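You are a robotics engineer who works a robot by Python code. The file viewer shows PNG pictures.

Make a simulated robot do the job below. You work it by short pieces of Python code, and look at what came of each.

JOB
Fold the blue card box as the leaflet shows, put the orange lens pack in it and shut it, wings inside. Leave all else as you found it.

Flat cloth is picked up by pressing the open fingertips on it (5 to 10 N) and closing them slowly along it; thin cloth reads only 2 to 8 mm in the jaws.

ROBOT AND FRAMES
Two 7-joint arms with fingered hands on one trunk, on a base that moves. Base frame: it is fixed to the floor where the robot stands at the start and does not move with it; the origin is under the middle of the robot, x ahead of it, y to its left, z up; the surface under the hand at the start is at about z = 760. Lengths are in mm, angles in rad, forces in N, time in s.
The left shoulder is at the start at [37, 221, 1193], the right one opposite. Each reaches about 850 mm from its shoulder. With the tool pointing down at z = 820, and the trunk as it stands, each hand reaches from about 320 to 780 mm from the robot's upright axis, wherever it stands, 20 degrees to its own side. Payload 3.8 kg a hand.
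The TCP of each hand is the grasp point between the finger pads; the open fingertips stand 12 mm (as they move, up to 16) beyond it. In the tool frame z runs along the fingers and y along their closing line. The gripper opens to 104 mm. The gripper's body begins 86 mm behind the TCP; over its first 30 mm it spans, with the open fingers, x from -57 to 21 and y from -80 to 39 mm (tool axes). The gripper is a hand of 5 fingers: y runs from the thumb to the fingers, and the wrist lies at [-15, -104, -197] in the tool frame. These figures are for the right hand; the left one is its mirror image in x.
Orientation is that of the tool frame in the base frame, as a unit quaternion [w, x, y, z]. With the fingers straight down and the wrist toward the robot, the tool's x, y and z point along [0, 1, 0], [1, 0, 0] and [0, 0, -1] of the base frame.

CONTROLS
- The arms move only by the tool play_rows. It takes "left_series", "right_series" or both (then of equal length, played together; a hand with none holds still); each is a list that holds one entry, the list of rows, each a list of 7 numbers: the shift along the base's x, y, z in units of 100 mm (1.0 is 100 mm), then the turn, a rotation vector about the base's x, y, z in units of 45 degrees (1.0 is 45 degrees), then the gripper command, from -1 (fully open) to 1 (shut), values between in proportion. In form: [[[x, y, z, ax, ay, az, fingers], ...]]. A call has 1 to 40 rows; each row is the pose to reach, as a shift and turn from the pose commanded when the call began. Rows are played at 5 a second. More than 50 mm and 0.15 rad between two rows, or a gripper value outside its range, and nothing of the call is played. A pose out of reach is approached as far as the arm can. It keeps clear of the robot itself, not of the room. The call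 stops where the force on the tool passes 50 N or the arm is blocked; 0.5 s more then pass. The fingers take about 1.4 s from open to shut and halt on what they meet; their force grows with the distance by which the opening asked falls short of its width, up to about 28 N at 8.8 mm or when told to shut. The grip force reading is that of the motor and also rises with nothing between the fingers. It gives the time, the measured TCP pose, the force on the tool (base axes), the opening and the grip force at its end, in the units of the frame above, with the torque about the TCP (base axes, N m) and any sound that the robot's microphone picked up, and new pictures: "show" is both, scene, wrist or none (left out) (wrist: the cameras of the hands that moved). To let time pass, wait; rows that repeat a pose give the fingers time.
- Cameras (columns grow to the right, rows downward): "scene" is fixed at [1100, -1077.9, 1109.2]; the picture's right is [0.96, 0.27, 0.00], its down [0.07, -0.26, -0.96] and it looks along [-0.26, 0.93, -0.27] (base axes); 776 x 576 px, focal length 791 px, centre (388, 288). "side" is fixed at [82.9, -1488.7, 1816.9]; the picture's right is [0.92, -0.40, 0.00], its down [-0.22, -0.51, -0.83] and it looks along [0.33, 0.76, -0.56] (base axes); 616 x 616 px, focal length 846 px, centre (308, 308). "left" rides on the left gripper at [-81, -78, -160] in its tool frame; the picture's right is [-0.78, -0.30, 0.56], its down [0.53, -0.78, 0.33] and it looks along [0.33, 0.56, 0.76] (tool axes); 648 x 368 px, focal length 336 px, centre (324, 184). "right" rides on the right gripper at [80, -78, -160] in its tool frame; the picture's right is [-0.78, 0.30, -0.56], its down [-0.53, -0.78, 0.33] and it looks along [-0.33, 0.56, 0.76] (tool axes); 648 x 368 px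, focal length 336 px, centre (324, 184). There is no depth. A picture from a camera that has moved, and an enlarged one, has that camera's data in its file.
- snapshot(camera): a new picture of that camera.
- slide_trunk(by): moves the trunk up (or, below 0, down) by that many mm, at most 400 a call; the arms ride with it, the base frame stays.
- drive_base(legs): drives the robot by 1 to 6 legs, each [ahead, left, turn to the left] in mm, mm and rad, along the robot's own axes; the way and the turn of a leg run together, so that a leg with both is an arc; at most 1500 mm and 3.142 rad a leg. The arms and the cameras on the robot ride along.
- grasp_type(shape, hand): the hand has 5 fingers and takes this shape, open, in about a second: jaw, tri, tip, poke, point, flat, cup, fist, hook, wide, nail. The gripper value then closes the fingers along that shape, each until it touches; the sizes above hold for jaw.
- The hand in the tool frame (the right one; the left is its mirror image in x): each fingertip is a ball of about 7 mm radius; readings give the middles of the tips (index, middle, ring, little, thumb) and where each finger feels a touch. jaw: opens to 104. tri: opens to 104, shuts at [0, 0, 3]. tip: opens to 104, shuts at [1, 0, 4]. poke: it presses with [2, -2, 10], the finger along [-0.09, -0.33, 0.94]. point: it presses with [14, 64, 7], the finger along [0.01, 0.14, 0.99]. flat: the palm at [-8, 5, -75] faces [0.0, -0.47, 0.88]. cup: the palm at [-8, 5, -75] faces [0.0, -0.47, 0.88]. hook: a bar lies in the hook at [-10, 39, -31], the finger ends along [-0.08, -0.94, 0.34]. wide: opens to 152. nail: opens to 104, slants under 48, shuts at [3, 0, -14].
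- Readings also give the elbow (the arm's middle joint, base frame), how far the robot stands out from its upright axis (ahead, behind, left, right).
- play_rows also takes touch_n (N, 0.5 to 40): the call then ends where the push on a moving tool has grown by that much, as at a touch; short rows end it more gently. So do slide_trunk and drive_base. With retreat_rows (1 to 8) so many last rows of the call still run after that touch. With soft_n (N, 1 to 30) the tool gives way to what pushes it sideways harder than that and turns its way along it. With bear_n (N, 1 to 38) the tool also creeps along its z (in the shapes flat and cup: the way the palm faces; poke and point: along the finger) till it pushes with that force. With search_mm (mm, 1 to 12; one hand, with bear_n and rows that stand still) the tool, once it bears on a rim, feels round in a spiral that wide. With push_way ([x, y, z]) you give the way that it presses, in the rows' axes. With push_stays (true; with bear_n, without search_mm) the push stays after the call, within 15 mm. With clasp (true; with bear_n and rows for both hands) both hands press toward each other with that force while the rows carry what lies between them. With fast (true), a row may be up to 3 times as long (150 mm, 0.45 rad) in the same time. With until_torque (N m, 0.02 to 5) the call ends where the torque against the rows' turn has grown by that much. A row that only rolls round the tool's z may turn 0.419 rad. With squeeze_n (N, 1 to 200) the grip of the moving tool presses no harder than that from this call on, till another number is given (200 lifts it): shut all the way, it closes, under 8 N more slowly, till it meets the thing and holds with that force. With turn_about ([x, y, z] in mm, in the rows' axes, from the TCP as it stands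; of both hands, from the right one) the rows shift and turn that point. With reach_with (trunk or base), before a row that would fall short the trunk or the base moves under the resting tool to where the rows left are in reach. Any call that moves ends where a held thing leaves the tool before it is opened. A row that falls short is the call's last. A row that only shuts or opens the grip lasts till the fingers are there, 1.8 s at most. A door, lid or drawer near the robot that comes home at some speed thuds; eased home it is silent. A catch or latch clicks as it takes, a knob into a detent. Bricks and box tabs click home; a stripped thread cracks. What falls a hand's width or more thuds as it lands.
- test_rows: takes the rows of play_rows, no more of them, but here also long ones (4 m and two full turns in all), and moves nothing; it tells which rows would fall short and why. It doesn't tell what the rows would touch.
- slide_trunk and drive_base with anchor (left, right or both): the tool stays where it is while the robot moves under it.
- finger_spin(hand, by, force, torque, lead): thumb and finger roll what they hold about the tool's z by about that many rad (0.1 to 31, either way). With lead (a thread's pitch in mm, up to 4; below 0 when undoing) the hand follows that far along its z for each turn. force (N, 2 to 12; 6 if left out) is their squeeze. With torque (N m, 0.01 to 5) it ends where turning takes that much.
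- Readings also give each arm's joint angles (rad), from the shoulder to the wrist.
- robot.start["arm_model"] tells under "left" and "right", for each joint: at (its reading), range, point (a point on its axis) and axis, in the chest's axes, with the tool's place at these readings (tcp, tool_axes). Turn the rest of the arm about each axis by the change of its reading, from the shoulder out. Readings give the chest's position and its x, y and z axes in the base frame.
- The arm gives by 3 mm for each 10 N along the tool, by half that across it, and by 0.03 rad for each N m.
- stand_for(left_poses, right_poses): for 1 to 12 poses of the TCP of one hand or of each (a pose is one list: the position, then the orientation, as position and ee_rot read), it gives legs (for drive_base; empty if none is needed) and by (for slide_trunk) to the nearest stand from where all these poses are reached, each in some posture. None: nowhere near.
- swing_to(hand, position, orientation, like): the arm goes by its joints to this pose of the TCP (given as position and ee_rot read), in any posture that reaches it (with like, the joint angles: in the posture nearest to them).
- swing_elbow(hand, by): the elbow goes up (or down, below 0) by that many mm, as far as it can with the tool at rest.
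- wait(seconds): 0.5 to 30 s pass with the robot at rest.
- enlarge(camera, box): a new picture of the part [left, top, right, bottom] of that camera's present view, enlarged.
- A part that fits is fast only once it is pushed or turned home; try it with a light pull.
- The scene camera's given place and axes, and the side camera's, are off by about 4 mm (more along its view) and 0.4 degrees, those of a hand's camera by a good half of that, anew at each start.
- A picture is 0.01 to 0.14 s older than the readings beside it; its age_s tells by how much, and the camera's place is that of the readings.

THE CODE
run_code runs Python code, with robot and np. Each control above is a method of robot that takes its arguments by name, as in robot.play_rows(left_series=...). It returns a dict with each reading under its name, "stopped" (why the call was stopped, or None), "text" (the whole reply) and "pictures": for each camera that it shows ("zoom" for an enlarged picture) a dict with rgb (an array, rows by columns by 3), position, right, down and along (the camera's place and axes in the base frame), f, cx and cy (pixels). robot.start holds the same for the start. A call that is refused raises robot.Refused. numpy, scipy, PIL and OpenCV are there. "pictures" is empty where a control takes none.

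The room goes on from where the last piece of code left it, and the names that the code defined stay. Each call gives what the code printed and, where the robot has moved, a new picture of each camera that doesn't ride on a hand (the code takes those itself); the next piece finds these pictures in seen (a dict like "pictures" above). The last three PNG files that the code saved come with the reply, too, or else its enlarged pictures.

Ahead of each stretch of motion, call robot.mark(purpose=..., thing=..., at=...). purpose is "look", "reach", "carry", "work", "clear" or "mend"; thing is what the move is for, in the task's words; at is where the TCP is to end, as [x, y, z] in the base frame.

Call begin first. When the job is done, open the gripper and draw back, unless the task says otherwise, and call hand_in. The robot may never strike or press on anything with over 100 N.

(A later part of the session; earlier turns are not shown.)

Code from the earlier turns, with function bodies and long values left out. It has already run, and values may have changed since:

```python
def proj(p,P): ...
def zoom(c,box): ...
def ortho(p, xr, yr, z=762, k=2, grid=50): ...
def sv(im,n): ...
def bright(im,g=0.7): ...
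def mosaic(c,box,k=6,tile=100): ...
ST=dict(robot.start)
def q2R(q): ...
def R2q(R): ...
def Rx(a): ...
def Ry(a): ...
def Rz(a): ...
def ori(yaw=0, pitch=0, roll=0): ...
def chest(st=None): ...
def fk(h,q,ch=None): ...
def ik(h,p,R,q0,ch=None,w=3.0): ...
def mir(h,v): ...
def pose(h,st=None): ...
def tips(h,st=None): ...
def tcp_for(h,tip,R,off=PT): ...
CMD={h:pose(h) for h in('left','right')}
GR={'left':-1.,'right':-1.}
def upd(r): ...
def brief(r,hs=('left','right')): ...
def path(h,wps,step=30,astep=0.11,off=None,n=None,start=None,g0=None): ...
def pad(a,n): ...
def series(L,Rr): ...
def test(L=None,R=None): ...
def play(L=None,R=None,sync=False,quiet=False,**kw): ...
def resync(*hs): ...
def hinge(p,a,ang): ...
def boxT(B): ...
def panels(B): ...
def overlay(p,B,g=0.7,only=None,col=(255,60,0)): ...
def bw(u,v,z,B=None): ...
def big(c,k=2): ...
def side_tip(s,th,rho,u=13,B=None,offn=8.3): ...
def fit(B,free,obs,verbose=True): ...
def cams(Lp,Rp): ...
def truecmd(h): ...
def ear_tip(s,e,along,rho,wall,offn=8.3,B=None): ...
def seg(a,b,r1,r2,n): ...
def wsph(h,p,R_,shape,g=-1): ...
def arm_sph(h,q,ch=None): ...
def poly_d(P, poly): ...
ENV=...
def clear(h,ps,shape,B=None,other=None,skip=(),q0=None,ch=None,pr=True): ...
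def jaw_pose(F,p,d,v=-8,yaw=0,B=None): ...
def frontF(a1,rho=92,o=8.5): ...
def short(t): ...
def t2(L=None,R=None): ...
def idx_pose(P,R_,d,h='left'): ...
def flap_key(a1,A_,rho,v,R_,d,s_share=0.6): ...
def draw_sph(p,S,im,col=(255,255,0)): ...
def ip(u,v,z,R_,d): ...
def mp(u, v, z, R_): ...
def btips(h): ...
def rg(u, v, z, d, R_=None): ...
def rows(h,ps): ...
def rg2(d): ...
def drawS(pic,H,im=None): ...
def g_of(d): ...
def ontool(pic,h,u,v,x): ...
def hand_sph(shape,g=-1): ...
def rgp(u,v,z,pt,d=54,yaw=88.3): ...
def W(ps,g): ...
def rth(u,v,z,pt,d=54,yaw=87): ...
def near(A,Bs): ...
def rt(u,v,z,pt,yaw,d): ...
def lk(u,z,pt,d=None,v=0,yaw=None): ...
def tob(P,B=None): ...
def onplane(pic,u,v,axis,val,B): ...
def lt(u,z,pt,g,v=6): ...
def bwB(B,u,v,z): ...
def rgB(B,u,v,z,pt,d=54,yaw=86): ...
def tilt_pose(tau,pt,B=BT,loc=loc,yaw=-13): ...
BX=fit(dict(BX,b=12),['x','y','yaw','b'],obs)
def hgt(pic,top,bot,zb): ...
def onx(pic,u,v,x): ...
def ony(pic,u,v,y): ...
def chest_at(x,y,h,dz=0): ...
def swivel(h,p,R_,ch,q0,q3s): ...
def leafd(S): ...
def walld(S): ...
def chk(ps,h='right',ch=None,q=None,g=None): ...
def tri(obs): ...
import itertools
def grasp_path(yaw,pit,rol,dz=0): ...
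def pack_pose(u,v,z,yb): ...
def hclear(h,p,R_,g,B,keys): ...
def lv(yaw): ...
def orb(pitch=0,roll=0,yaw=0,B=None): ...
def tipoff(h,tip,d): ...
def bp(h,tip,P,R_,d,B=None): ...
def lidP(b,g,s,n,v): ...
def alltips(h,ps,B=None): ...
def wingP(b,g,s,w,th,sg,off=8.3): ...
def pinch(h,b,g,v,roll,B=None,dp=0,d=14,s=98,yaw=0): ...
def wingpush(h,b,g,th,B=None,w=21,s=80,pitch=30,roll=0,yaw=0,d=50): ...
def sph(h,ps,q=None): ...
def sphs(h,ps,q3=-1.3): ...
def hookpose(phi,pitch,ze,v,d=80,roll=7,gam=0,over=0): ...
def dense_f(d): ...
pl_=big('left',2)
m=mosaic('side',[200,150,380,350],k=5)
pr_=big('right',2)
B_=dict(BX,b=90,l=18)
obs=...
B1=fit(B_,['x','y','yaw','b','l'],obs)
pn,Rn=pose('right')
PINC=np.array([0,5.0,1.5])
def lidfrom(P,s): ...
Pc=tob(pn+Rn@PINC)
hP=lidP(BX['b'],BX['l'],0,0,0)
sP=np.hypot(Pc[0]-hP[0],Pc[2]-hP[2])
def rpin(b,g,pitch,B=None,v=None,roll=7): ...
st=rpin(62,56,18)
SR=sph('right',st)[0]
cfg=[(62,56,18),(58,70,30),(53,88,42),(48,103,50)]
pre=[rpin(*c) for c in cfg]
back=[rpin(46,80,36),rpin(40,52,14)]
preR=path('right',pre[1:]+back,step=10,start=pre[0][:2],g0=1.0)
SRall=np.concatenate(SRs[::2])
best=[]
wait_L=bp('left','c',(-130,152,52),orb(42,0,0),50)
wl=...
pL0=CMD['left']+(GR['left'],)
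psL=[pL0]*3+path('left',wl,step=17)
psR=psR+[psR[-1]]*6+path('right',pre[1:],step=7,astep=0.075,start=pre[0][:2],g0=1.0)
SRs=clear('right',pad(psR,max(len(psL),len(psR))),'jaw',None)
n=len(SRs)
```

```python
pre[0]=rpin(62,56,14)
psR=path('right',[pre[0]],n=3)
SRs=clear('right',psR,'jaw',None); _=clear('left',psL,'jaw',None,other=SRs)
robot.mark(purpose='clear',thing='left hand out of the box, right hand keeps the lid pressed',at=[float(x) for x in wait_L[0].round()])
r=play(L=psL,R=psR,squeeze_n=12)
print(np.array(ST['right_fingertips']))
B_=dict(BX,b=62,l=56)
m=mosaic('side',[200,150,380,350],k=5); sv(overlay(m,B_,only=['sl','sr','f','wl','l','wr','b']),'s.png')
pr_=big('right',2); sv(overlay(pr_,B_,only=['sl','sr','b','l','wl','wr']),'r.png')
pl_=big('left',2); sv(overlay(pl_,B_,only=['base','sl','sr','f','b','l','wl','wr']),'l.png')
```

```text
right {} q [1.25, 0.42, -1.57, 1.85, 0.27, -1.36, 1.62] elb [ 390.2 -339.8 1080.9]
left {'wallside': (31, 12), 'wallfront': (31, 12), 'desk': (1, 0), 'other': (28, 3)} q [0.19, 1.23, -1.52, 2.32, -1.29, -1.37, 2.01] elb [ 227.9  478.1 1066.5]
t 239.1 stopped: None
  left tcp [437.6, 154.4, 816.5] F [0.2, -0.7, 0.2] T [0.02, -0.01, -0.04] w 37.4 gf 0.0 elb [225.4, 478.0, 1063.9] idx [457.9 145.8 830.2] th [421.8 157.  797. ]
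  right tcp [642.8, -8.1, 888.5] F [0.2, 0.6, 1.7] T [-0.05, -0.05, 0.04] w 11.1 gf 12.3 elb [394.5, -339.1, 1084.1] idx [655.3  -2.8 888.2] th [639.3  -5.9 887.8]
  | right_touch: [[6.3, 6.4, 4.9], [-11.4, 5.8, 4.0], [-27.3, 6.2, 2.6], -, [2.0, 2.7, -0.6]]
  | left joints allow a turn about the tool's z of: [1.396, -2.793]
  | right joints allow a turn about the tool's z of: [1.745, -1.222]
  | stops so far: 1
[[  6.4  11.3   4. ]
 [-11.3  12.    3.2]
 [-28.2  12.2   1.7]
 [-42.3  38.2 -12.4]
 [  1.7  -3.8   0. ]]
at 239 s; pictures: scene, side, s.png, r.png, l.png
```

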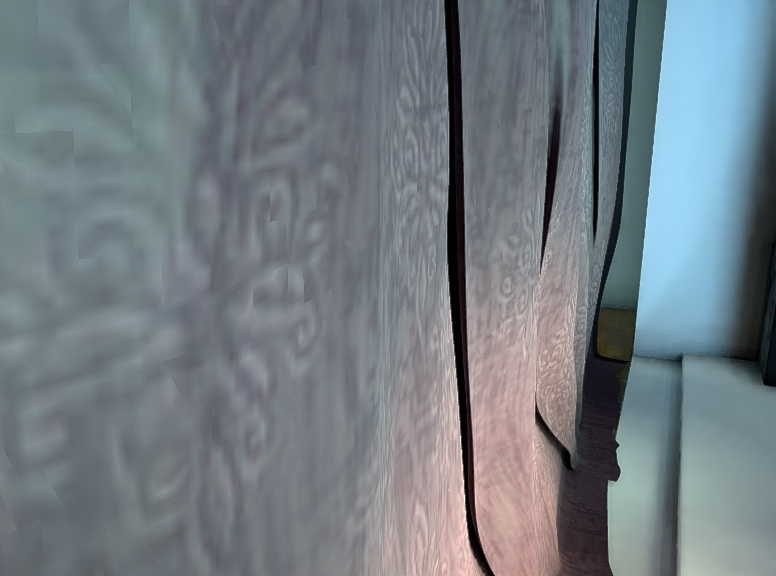

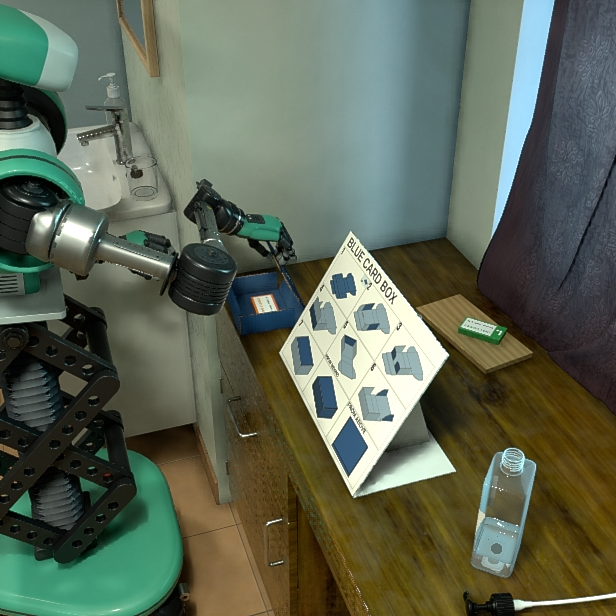

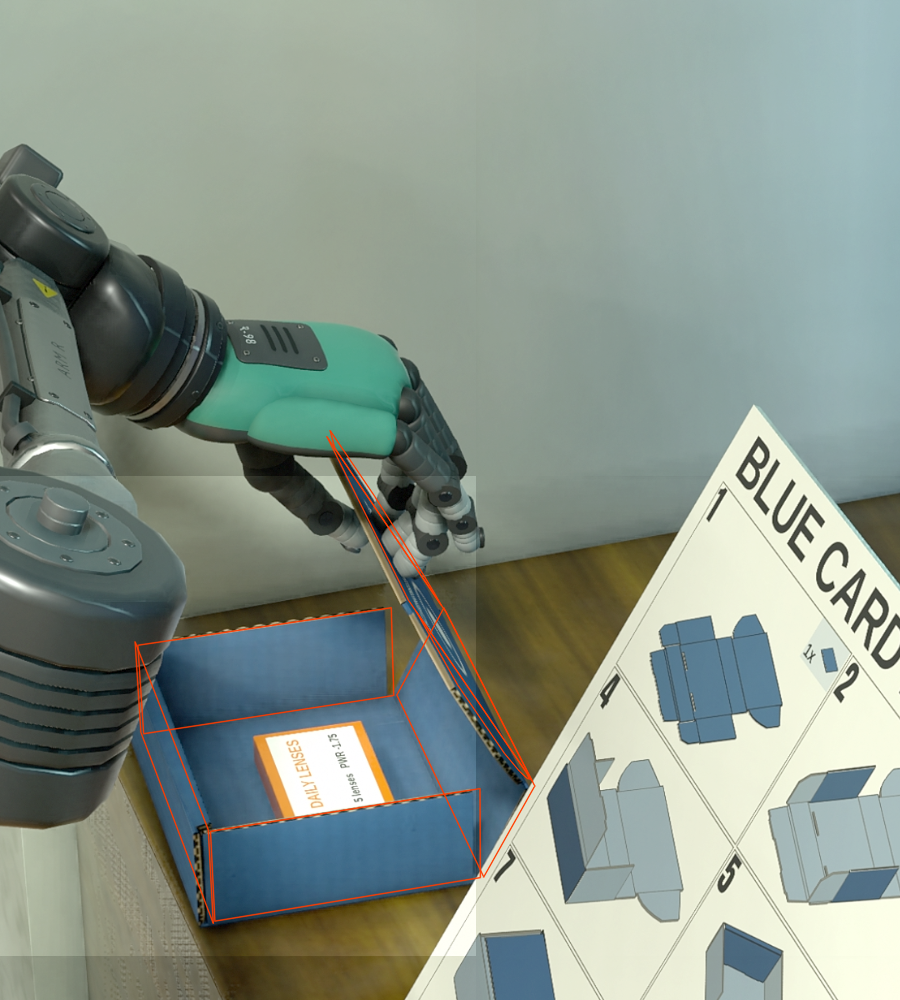

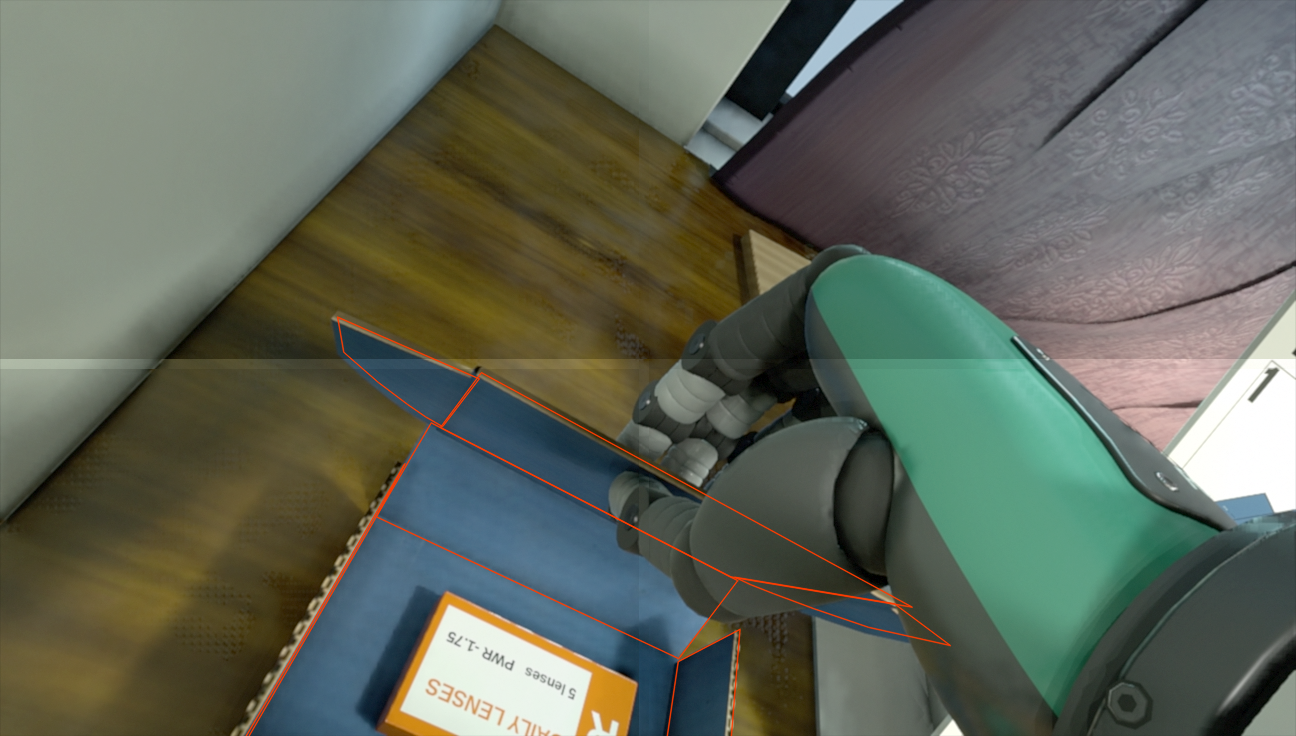

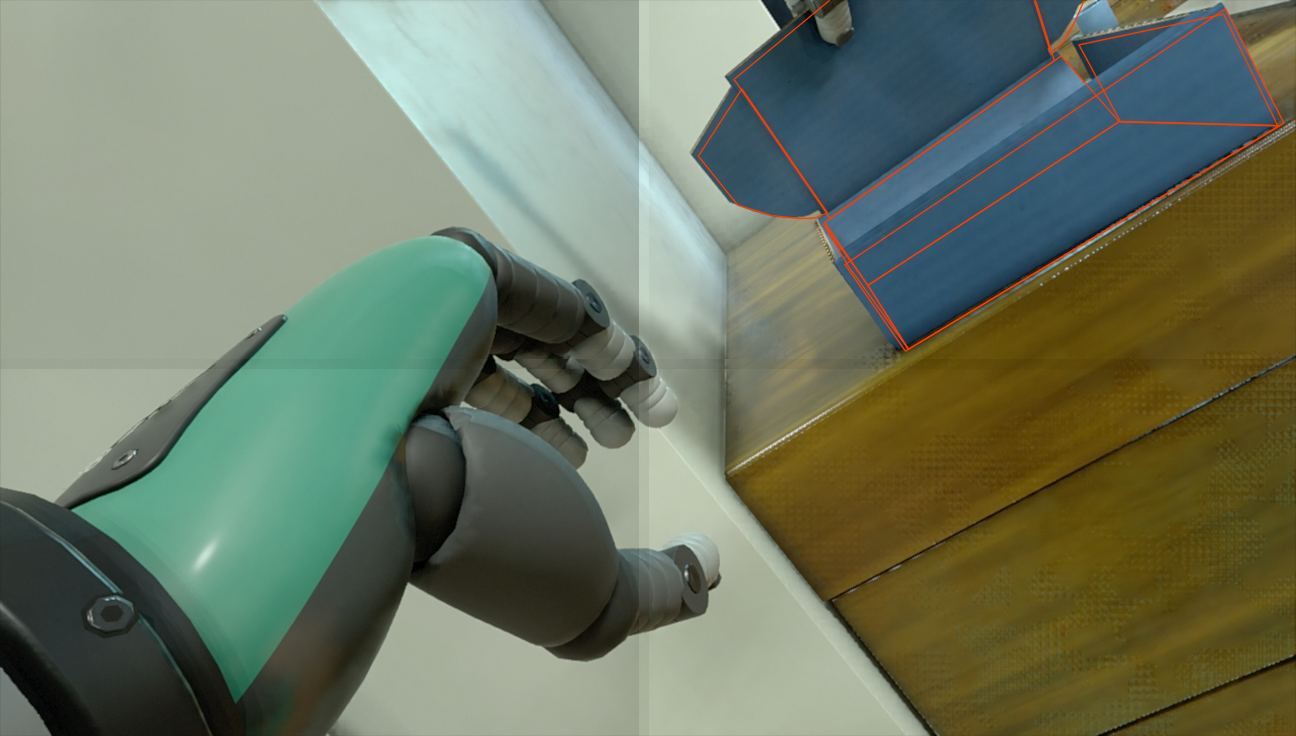

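```python
pre=[rpin(62,56,14),rpin(58,70,28),rpin(52,89,41),rpin(45,106,50)]
psR=path('right',pre[1:],step=8,astep=0.08)
SLn=np.r_[wsph('left',*pose('left'),'jaw',GR['left']),arm_sph('left',np.array(ST['left_joint angles']))]
_=clear('right',psR,'jaw',None,other=SLn); print(hclear('right',*pre[-1],BX,['i','s','f','sl','sr']))
robot.mark(purpose='work',thing='set the lid crease',at=[float(x) for x in pre[-1][0].round()])
r=play(R=psR+[psR[-1]]*2)
B_=dict(BX,b=45,l=106)
m=mosaic('side',[200,170,380,350],k=5); sv(overlay(m,B_,only=['sl','sr','f','wl','l','wr','b']),'s.png')
pr_=big('right',2); sv(overlay(pr_,B_,only=['sl','sr','b','l','wl','wr']),'r.png')
```

```text
right {'other': (32, 8)} q [1.09, 0.32, -1.95, 1.73, -0.63, -1.58, 2.04] elb [ 373.1 -311.2 1026.6]
{'i': 24.1, 's': 24.1, 'f': 27.2, 'sl': 55.4, 'sr': 54.9}
t 241.5 stopped: None
  left tcp [437.8, 154.1, 816.5] F [0.2, 0.9, 0.6] T [-0.01, -0.02, -0.04] w 37.9 gf 0.0 elb [231.3, 478.6, 1066.7] idx [458.2 145.5 830.2] th [420.8 156.2 796.9]
  right tcp [617.0, -3.7, 839.2] F [0.5, -0.5, 0.6] T [-0.03, -0.07, 0.02] w 10.7 gf 12.0 elb [372.0, -309.1, 1024.3] idx [627.5   1.8 845.8] th [614.6  -1.8 836.3]
  | left_mean force: [-0.62, -0.05, -0.07]
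  | right_mean force: [-0.24, -0.01, 1.26]
  | right_touch: [[5.8, 5.4, 3.3], [-11.3, 5.3, 3.6], [-27.4, 5.5, 3.3], -, [1.8, 2.1, -1.3]]
  | right joints allow a turn about the tool's z of: [1.92, -2.269]
  | stops so far: 1
at 241 s; pictures: scene, side, s.png, r.png
```

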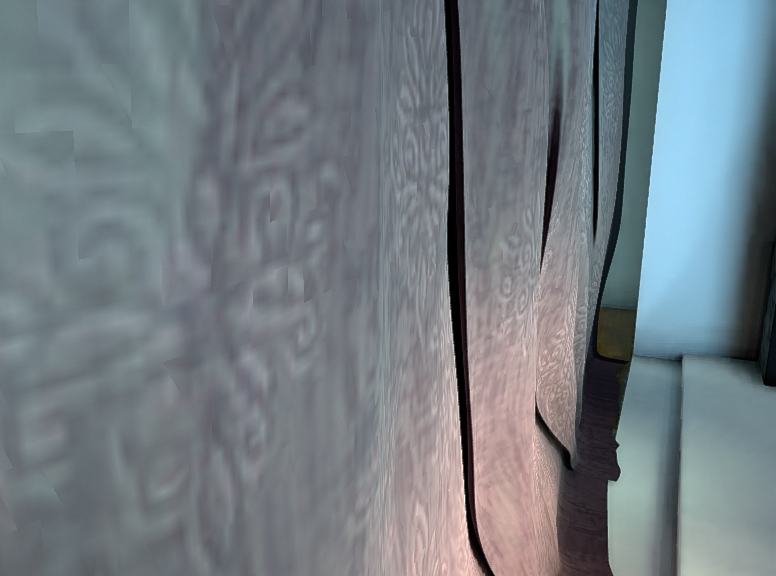

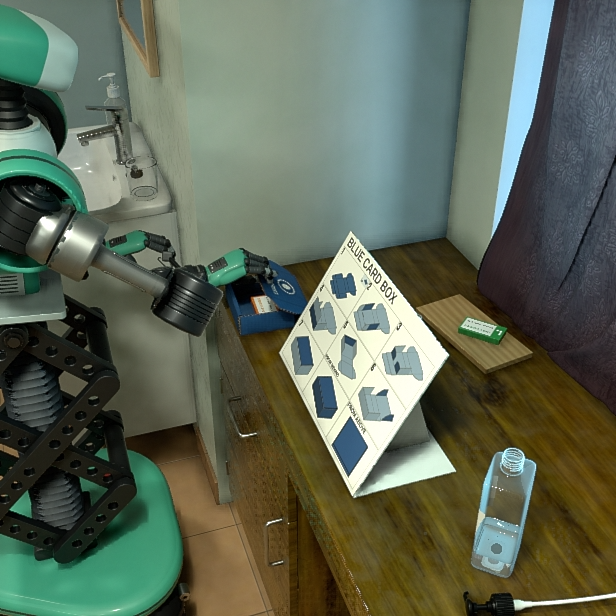

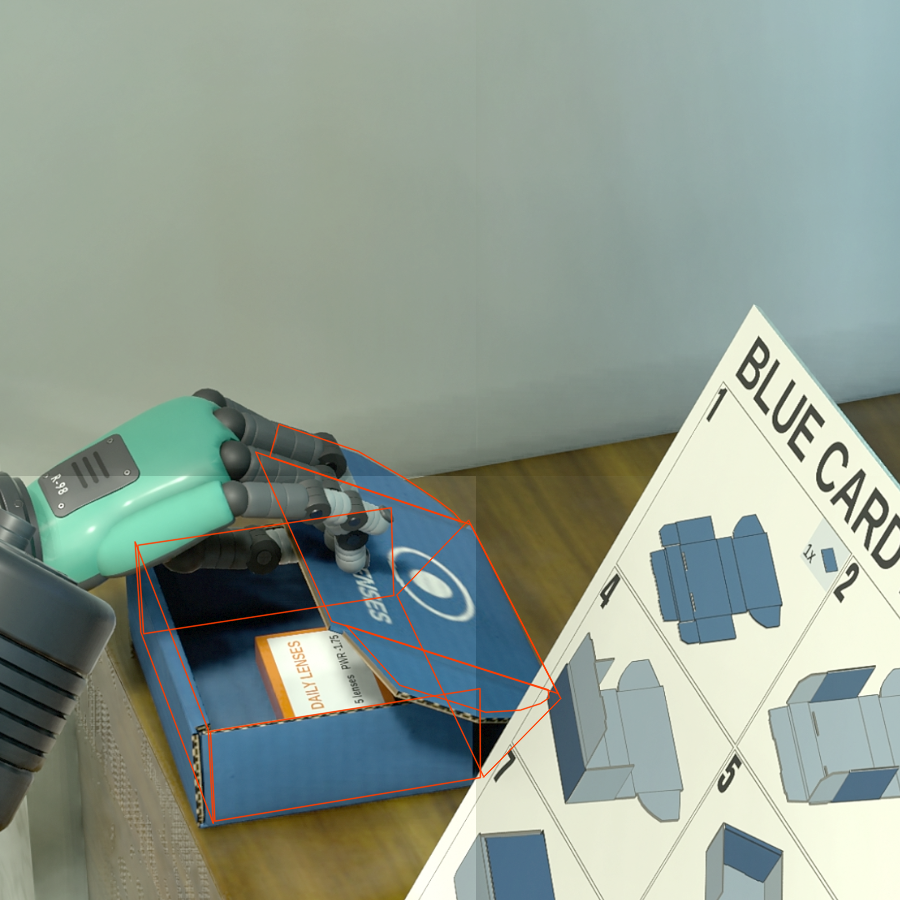

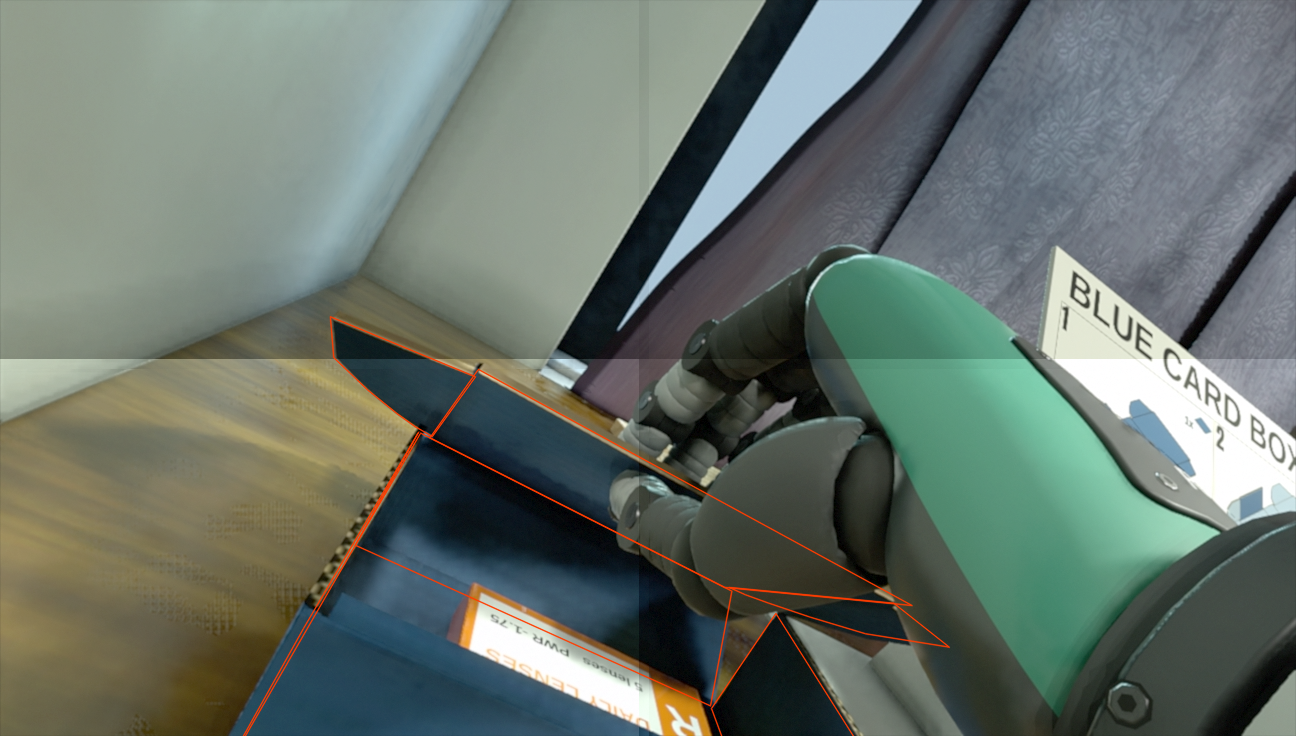

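```python
bC,gC=42,55
B4=dict(BX,b=bC,l=gC)
psR=path('right',[rpin(46,82,36),rpin(bC,gC,15)],step=11,astep=0.09)
def wtip(h,B,s,n,v,pitch,d=50,roll=0,yaw=0,tip='i'):
    sg=1 if h=='left' else -1
    return bp(h,tip,lidP(B['b'],B['l'],s,n,sg*v),orb(pitch,-sg*roll,-sg*yaw,B),d,B)
pt=46
wl=[bp('left','c',(-60,122,100),orb(43,0,0),50),wtip('left',B4,120,70,97,pt),wtip('left',B4,120,10,94,pt),wtip('left',B4,112,-13,94,pt),wtip('left',B4,98,-16,94,pt)]
psL=[CMD['left']+(GR['left'],)]*3+path('left',wl,step=22)
n=max(len(psL),len(psR)); print(len(psL),len(psR))
SRs=clear('right',pad(psR,n),'jaw',None)
SLs=clear('left',pad(psL,n),'jaw',B4,other=SRs)
print([near(a,b)[0] for a,b in zip(SLs,SRs)]); print([round(walld(a)) for a in SLs])
for th in (0,30,60,95):
    p=wingpush('left',bC,gC,th,BX,w=22,s=85,pitch=pt-7); S,e,q=sph('left',p)
    print(th,hclear('left',*p,dict(B4,wl=th),['wl','l','sl']),near(S,SRs[-1]),round(walld(S)))
t2(L=psL,R=psR)
```

```text
17 9
right {} q [1.3, 0.38, -1.58, 1.7, 0.31, -1.25, 1.6] elb [ 401.2 -331.6 1091.7]
left {'wallside': (2, 7), 'wallfront': (2, 7), 'b_l': (15, 15), 'b_wl': (7, 16)} q [0.68, 0.81, -1.22, 1.92, -0.7, -1.01, 1.68] elb [ 338.9  395.4 1013. ]
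[41, 55, 72, 69, 68, 69, 72, 75, 79, 66, 54, 43, 37, 36, 39, 35, 45]
[55, 55, 55, 42, 28, 15, 4, 2, 5, 8, 12, 15, 17, 18, 15, 14, 7]
0 {'wl': -0.3, 'l': 12.1, 'sl': 34.2} (56, 25, 27) 11
30 {'wl': -0.3, 'l': 13.2, 'sl': 33.6} (57, 27, 28) 15
60 {'wl': -0.5, 'l': 12.7, 'sl': 29.8} (54, 25, 28) 19
95 {'wl': -0.9, 'l': 12.6, 'sl': 24.6} (45, 21, 58) 31
every row is in reach
at 241 s; pictures: scene, side
```

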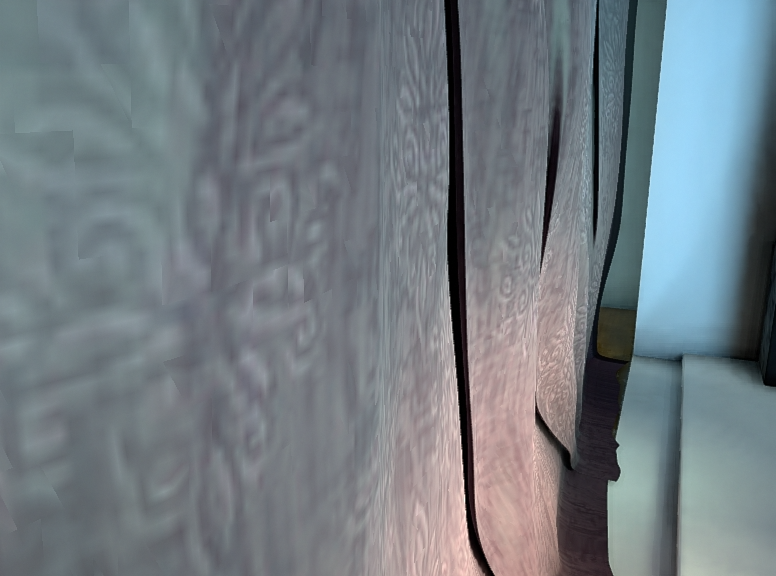

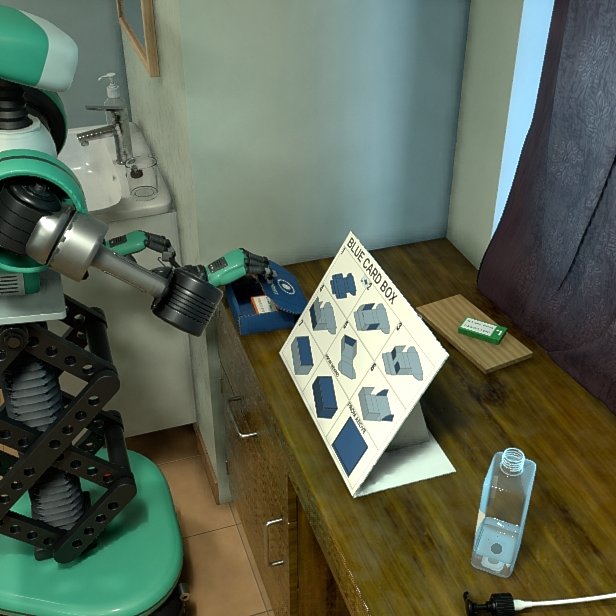

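```python
def RW(h,pitch,wy,B=None,roll=0):
    return Rz(wy)@orb(pitch,roll,0,B)
def wt(h,B,s,n,v,R_,d=50,tip='i'):
    sg=1 if h=='left' else -1
    return bp(h,tip,lidP(B['b'],B['l'],s,n,sg*v),R_,d,B)
def wp(h,B,th,R_,w=21,s=85,d=50,tip='i'):
    sg=1 if h=='left' else -1
    return bp(h,tip,wingP(B['b'],B['l'],s,w,th,sg),R_,d,B)
for pt,wy in [(46,5),(46,8),(50,6),(54,4)]:
    RL=RW('left',pt,wy)
    wl=[bp('left','c',(-85,98,85),RW('left',44,wy/2),50),bp('left','c',(0,86,125),RL,50),wt('left',B4,118,45,90,RL),wt('left',B4,117,5,92,RL),wt('left',B4,110,-14,92,RL),wt('left',B4,97,-17,92,RL)]
    psL=[CMD['left']+(GR['left'],)]*4+path('left',wl,step=22)
    n=max(len(psL),len(psR)); SRs=clear('right',pad(psR,n),'jaw',None,pr=False); SLs=clear('left',pad(psL,n),'jaw',B4,other=SRs)
    print(pt,wy,[near(a,b)[0] for a,b in zip(SLs,SRs)]); print('     ',[round(walld(a)) for a in SLs])
    print('     ',[(hclear('left',*wp('left',B4,th,RL),dict(B4,wl=th),['wl'])['wl'],near(sph('left',wp('left',B4,th,RL))[0],SRs[-1])[0],round(walld(sph('left',wp('left',B4,th,RL))[0]))) for th in (0,30,60,95)])
```

```text
left {'wallside': (26, 18), 'wallfront': (26, 18), 'b_l': (13, 17), 'b_wl': (8, 18), 'other': (31, 17)} q [0.65, 0.74, -1.19, 1.9, -0.71, -1.11, 1.64] elb [339.2 378.  997.4]
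46 5 [41, 55, 72, 90, 90, 92, 96, 101, 101, 82, 66, 55, 46, 38, 35, 37, 40, 31, 36]
      [55, 55, 55, 55, 50, 45, 42, 36, 32, 33, 35, 35, 34, 33, 32, 31, 31, 32, 26]
      [(-1.8, 51, 30), (-0.3, 55, 29), (-0.5, 52, 34), (-0.9, 42, 44)]
left {'wallside': (32, 8), 'wallfront': (32, 8), 'b_l': (13, 17), 'b_wl': (7, 18), 'other': (27, 17)} q [0.63, 0.69, -1.18, 1.89, -0.72, -1.17, 1.61] elb [339.8 368.1 990. ]
46 8 [41, 55, 72, 90, 90, 92, 96, 101, 101, 82, 66, 54, 46, 38, 34, 37, 39, 27, 32]
      [55, 55, 55, 55, 50, 46, 43, 37, 32, 33, 35, 36, 35, 34, 33, 32, 33, 33, 34]
      [(-2.6, 46, 33), (-0.3, 52, 31), (-0.5, 50, 35), (-0.9, 40, 46)]
left {'wallside': (32, 18), 'wallfront': (32, 18), 'b_l': (13, 17), 'b_wl': (7, 18)} q [0.63, 0.71, -1.21, 1.86, -0.83, -1.13, 1.7] elb [337.3 372.4 991.4]
50 6 [41, 55, 72, 90, 90, 92, 96, 100, 101, 82, 66, 57, 51, 43, 39, 41, 45, 42, 47]
      [55, 55, 55, 55, 50, 45, 43, 37, 33, 33, 35, 36, 35, 34, 32, 32, 32, 33, 32]
      [(-2.1, 52, 32), (-0.8, 55, 30), (-0.9, 52, 34), (-0.9, 42, 45)]
left {'wallside': (25, 18), 'wallfront': (25, 18), 'b_l': (13, 17), 'b_wl': (8, 17)} q [0.63, 0.72, -1.24, 1.83, -0.94, -1.1, 1.8] elb [335.5 375.2 992.3]
54 4 [41, 55, 72, 90, 90, 92, 96, 100, 101, 81, 66, 59, 54, 49, 45, 46, 49, 52, 52]
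      [55, 55, 55, 55, 50, 45, 42, 36, 33, 33, 35, 35, 34, 32, 31, 30, 29, 30, 25]
      [(-1.5, 54, 29), (-1.4, 56, 28), (-1.2, 54, 32), (-0.9, 44, 43)]
at 241 s; pictures: none, as the robot has not moved
```

```python
RL=RW('left',51,6)
wl=[bp('left','c',(-85,98,85),RW('left',45,3),50),bp('left','c',(0,86,125),RL,50),wt('left',B4,118,45,90,RL),wt('left',B4,117,5,92,RL),wt('left',B4,110,-14,92,RL),wt('left',B4,95,-18,92,RL)]
psL=[CMD['left']+(GR['left'],)]*4+path('left',wl,step=21)
robot.mark(purpose='reach',thing="behind the lid's left wing",at=[float(x) for x in wl[-1][0].round()])
r=play(L=psL,R=psR)
print(np.array(ST['right_fingertips']),btips('left').round(1))
m=mosaic('side',[200,150,380,350],k=5); sv(overlay(m,B4,only=['sl','sr','f','wl','l','wr','b']),'s.png')
pr_=big('right',2); sv(overlay(pr_,B4,only=['sl','sr','b','l','wl','wr']),'r.png')
pl_=big('left',2); sv(overlay(pl_,B4,only=['base','sl','sr','b','l','wl','wr']),'l.png')
```

```text
t 246.0 stopped: None
  left tcp [704.6, 62.4, 874.8] F [0.3, -0.2, -0.4] T [0.03, 0.01, -0.02] w 37.9 gf 0.1 elb [334.9, 367.2, 989.8] idx [723.3  56.  891.7] th [690.8  62.7 852.8]
  right tcp [688.0, -13.5, 887.0] F [0.5, -0.1, -0.2] T [0.0, -0.02, -0.03] w 10.3 gf 11.6 elb [400.4, -327.4, 1090.1] idx [700.5 -10.1 886.2] th [686.2 -11.4 888.1]
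  | right_touch: [[5.5, 6.5, 3.1], [-9.6, 4.7, 1.7], [-27.1, 2.8, 0.3], -, [1.2, 4.7, 0.8]]
  | left joints allow a turn about the tool's z of: [1.92, -1.222]
  | right joints allow a turn about the tool's z of: [2.094, -1.047]
  | stops so far: 1
[[  4.5  11.3   4.5]
 [-11.1  10.8   3. ]
 [-27.8   8.4   1.3]
 [-42.3  38.2 -12.4]
 [  2.   -1.7  -1.4]] [[164.6  90.3 129.7]
 [162.  106.6 129.7]
 [158.9 123.4 133.7]
 [149.1 137.4 142.4]
 [131.5  92.7  90.8]]
at 246 s; pictures: scene, side, s.png, r.png, l.png
```

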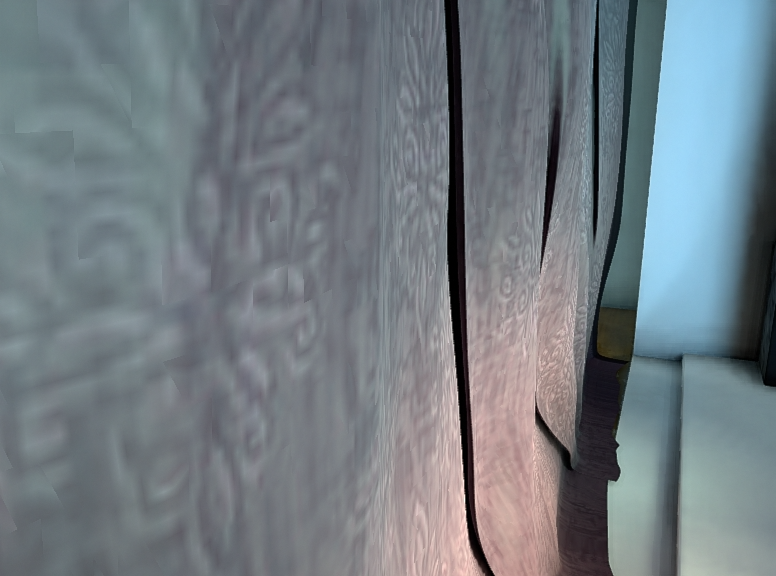

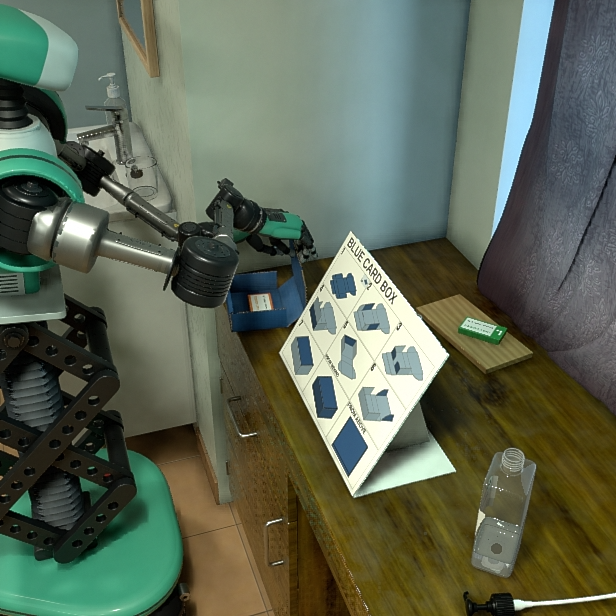

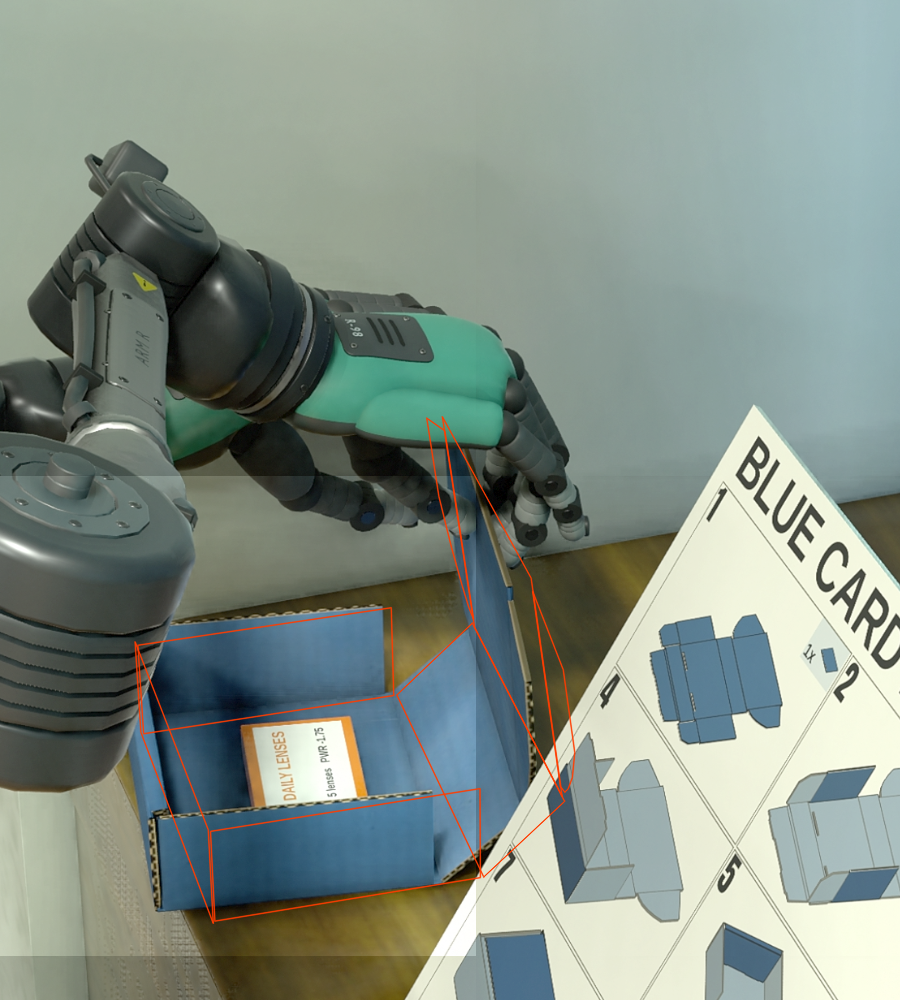

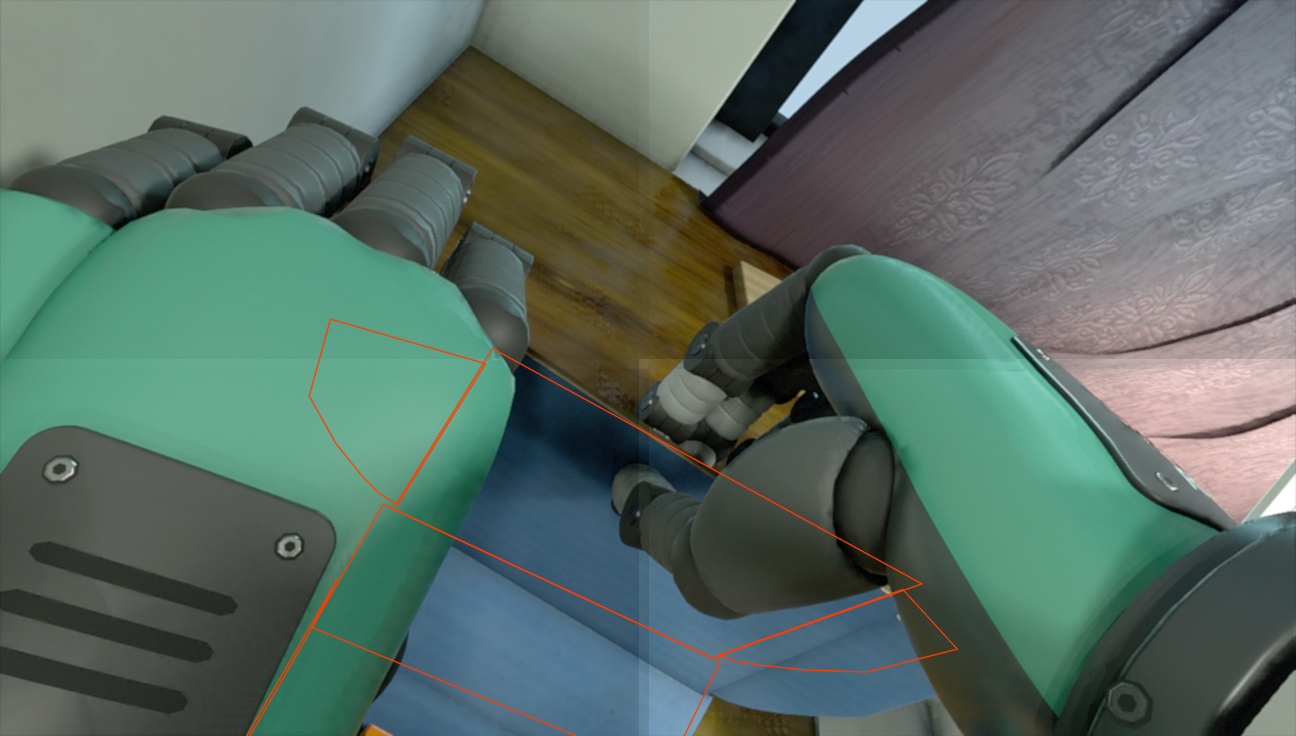

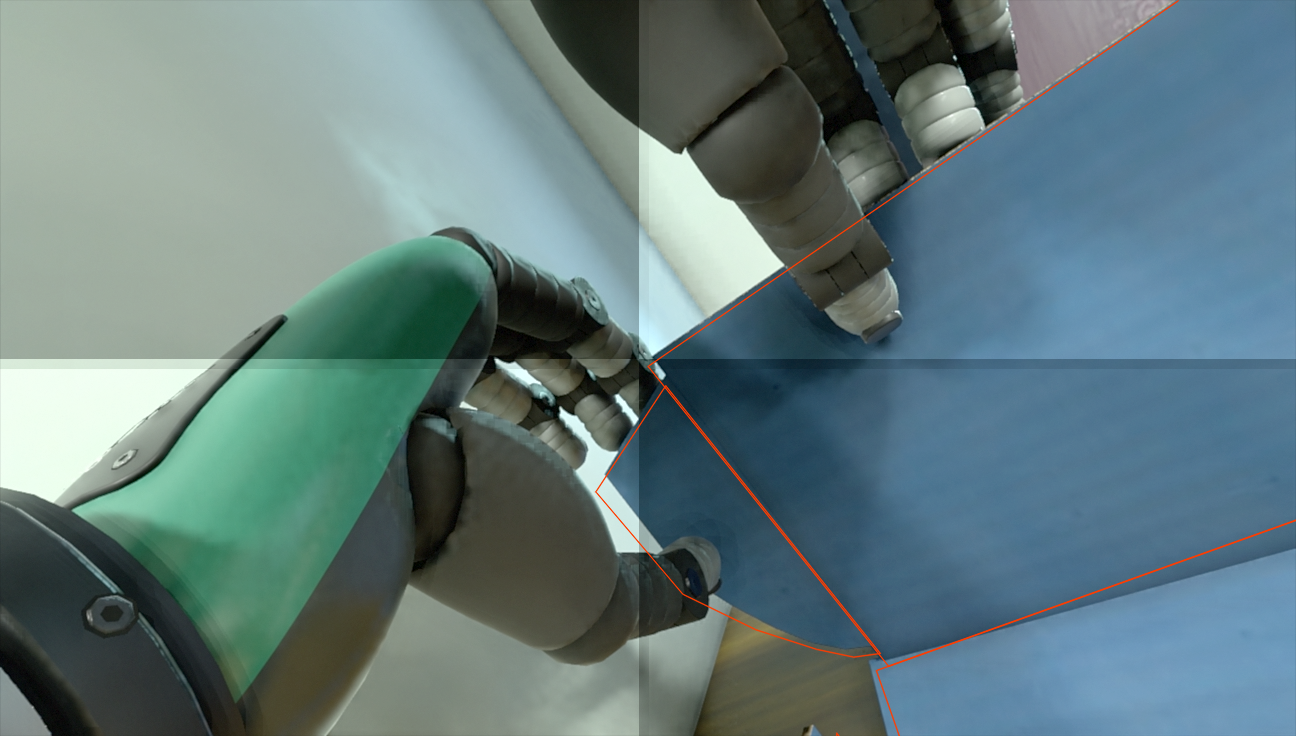

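```python
obs=[(m,'sr',3,160,815),(m,'sr',2,430,792),(m,'sl',2,381,608),(m,'base',2,440,880),(m,'b',1,470,625),(pl_,'l',1,650,357),(pl_,'wl',5,607,472),(pl_,'b',1,872,660),(pr_,'b',2,711,697)]
B1=fit(B4,['x','y','yaw','b','l'],obs)
sv(overlay(m,B1,only=['sl','sr','f','wl','l','wr','b']),'s.png');sv(overlay(pr_,B1,only=['sl','sr','b','l','wl','wr']),'r.png');sv(overlay(pl_,B1,only=['base','sl','sr','b','l','wl','wr']),'l.png')
print([tob(t,B1) for t in tips('left')]); print(tob(pose('right')[0]+pose('right')[1]@PINC,B1), lidP(B1['b'],B1['l'],sP,0,16))
```

```text
{'x': 541.8, 'y': 6.6, 'yaw': -13.8, 'b': 41.7, 'l': 50.4} res [0.3, -0.4, 2.4, -1.6, 2.3, -2.3, 0.1, -1.4, -0.4, -0.7, 1.2, 0.1, 0.1, 1.1, 1.2, 4.0, 1.1, 2.9]
[array([164.4,  91.3, 129.7]), array([160.1, 107.2, 129.7]), array([155.2, 123.6, 133.7]), array([143.9, 136.4, 142.4]), array([131.3,  90.1,  90.8])]
[151.9  16.2 124.9] [152.9  16.  127. ]
at 246 s; pictures: s.png, r.png, l.png
```

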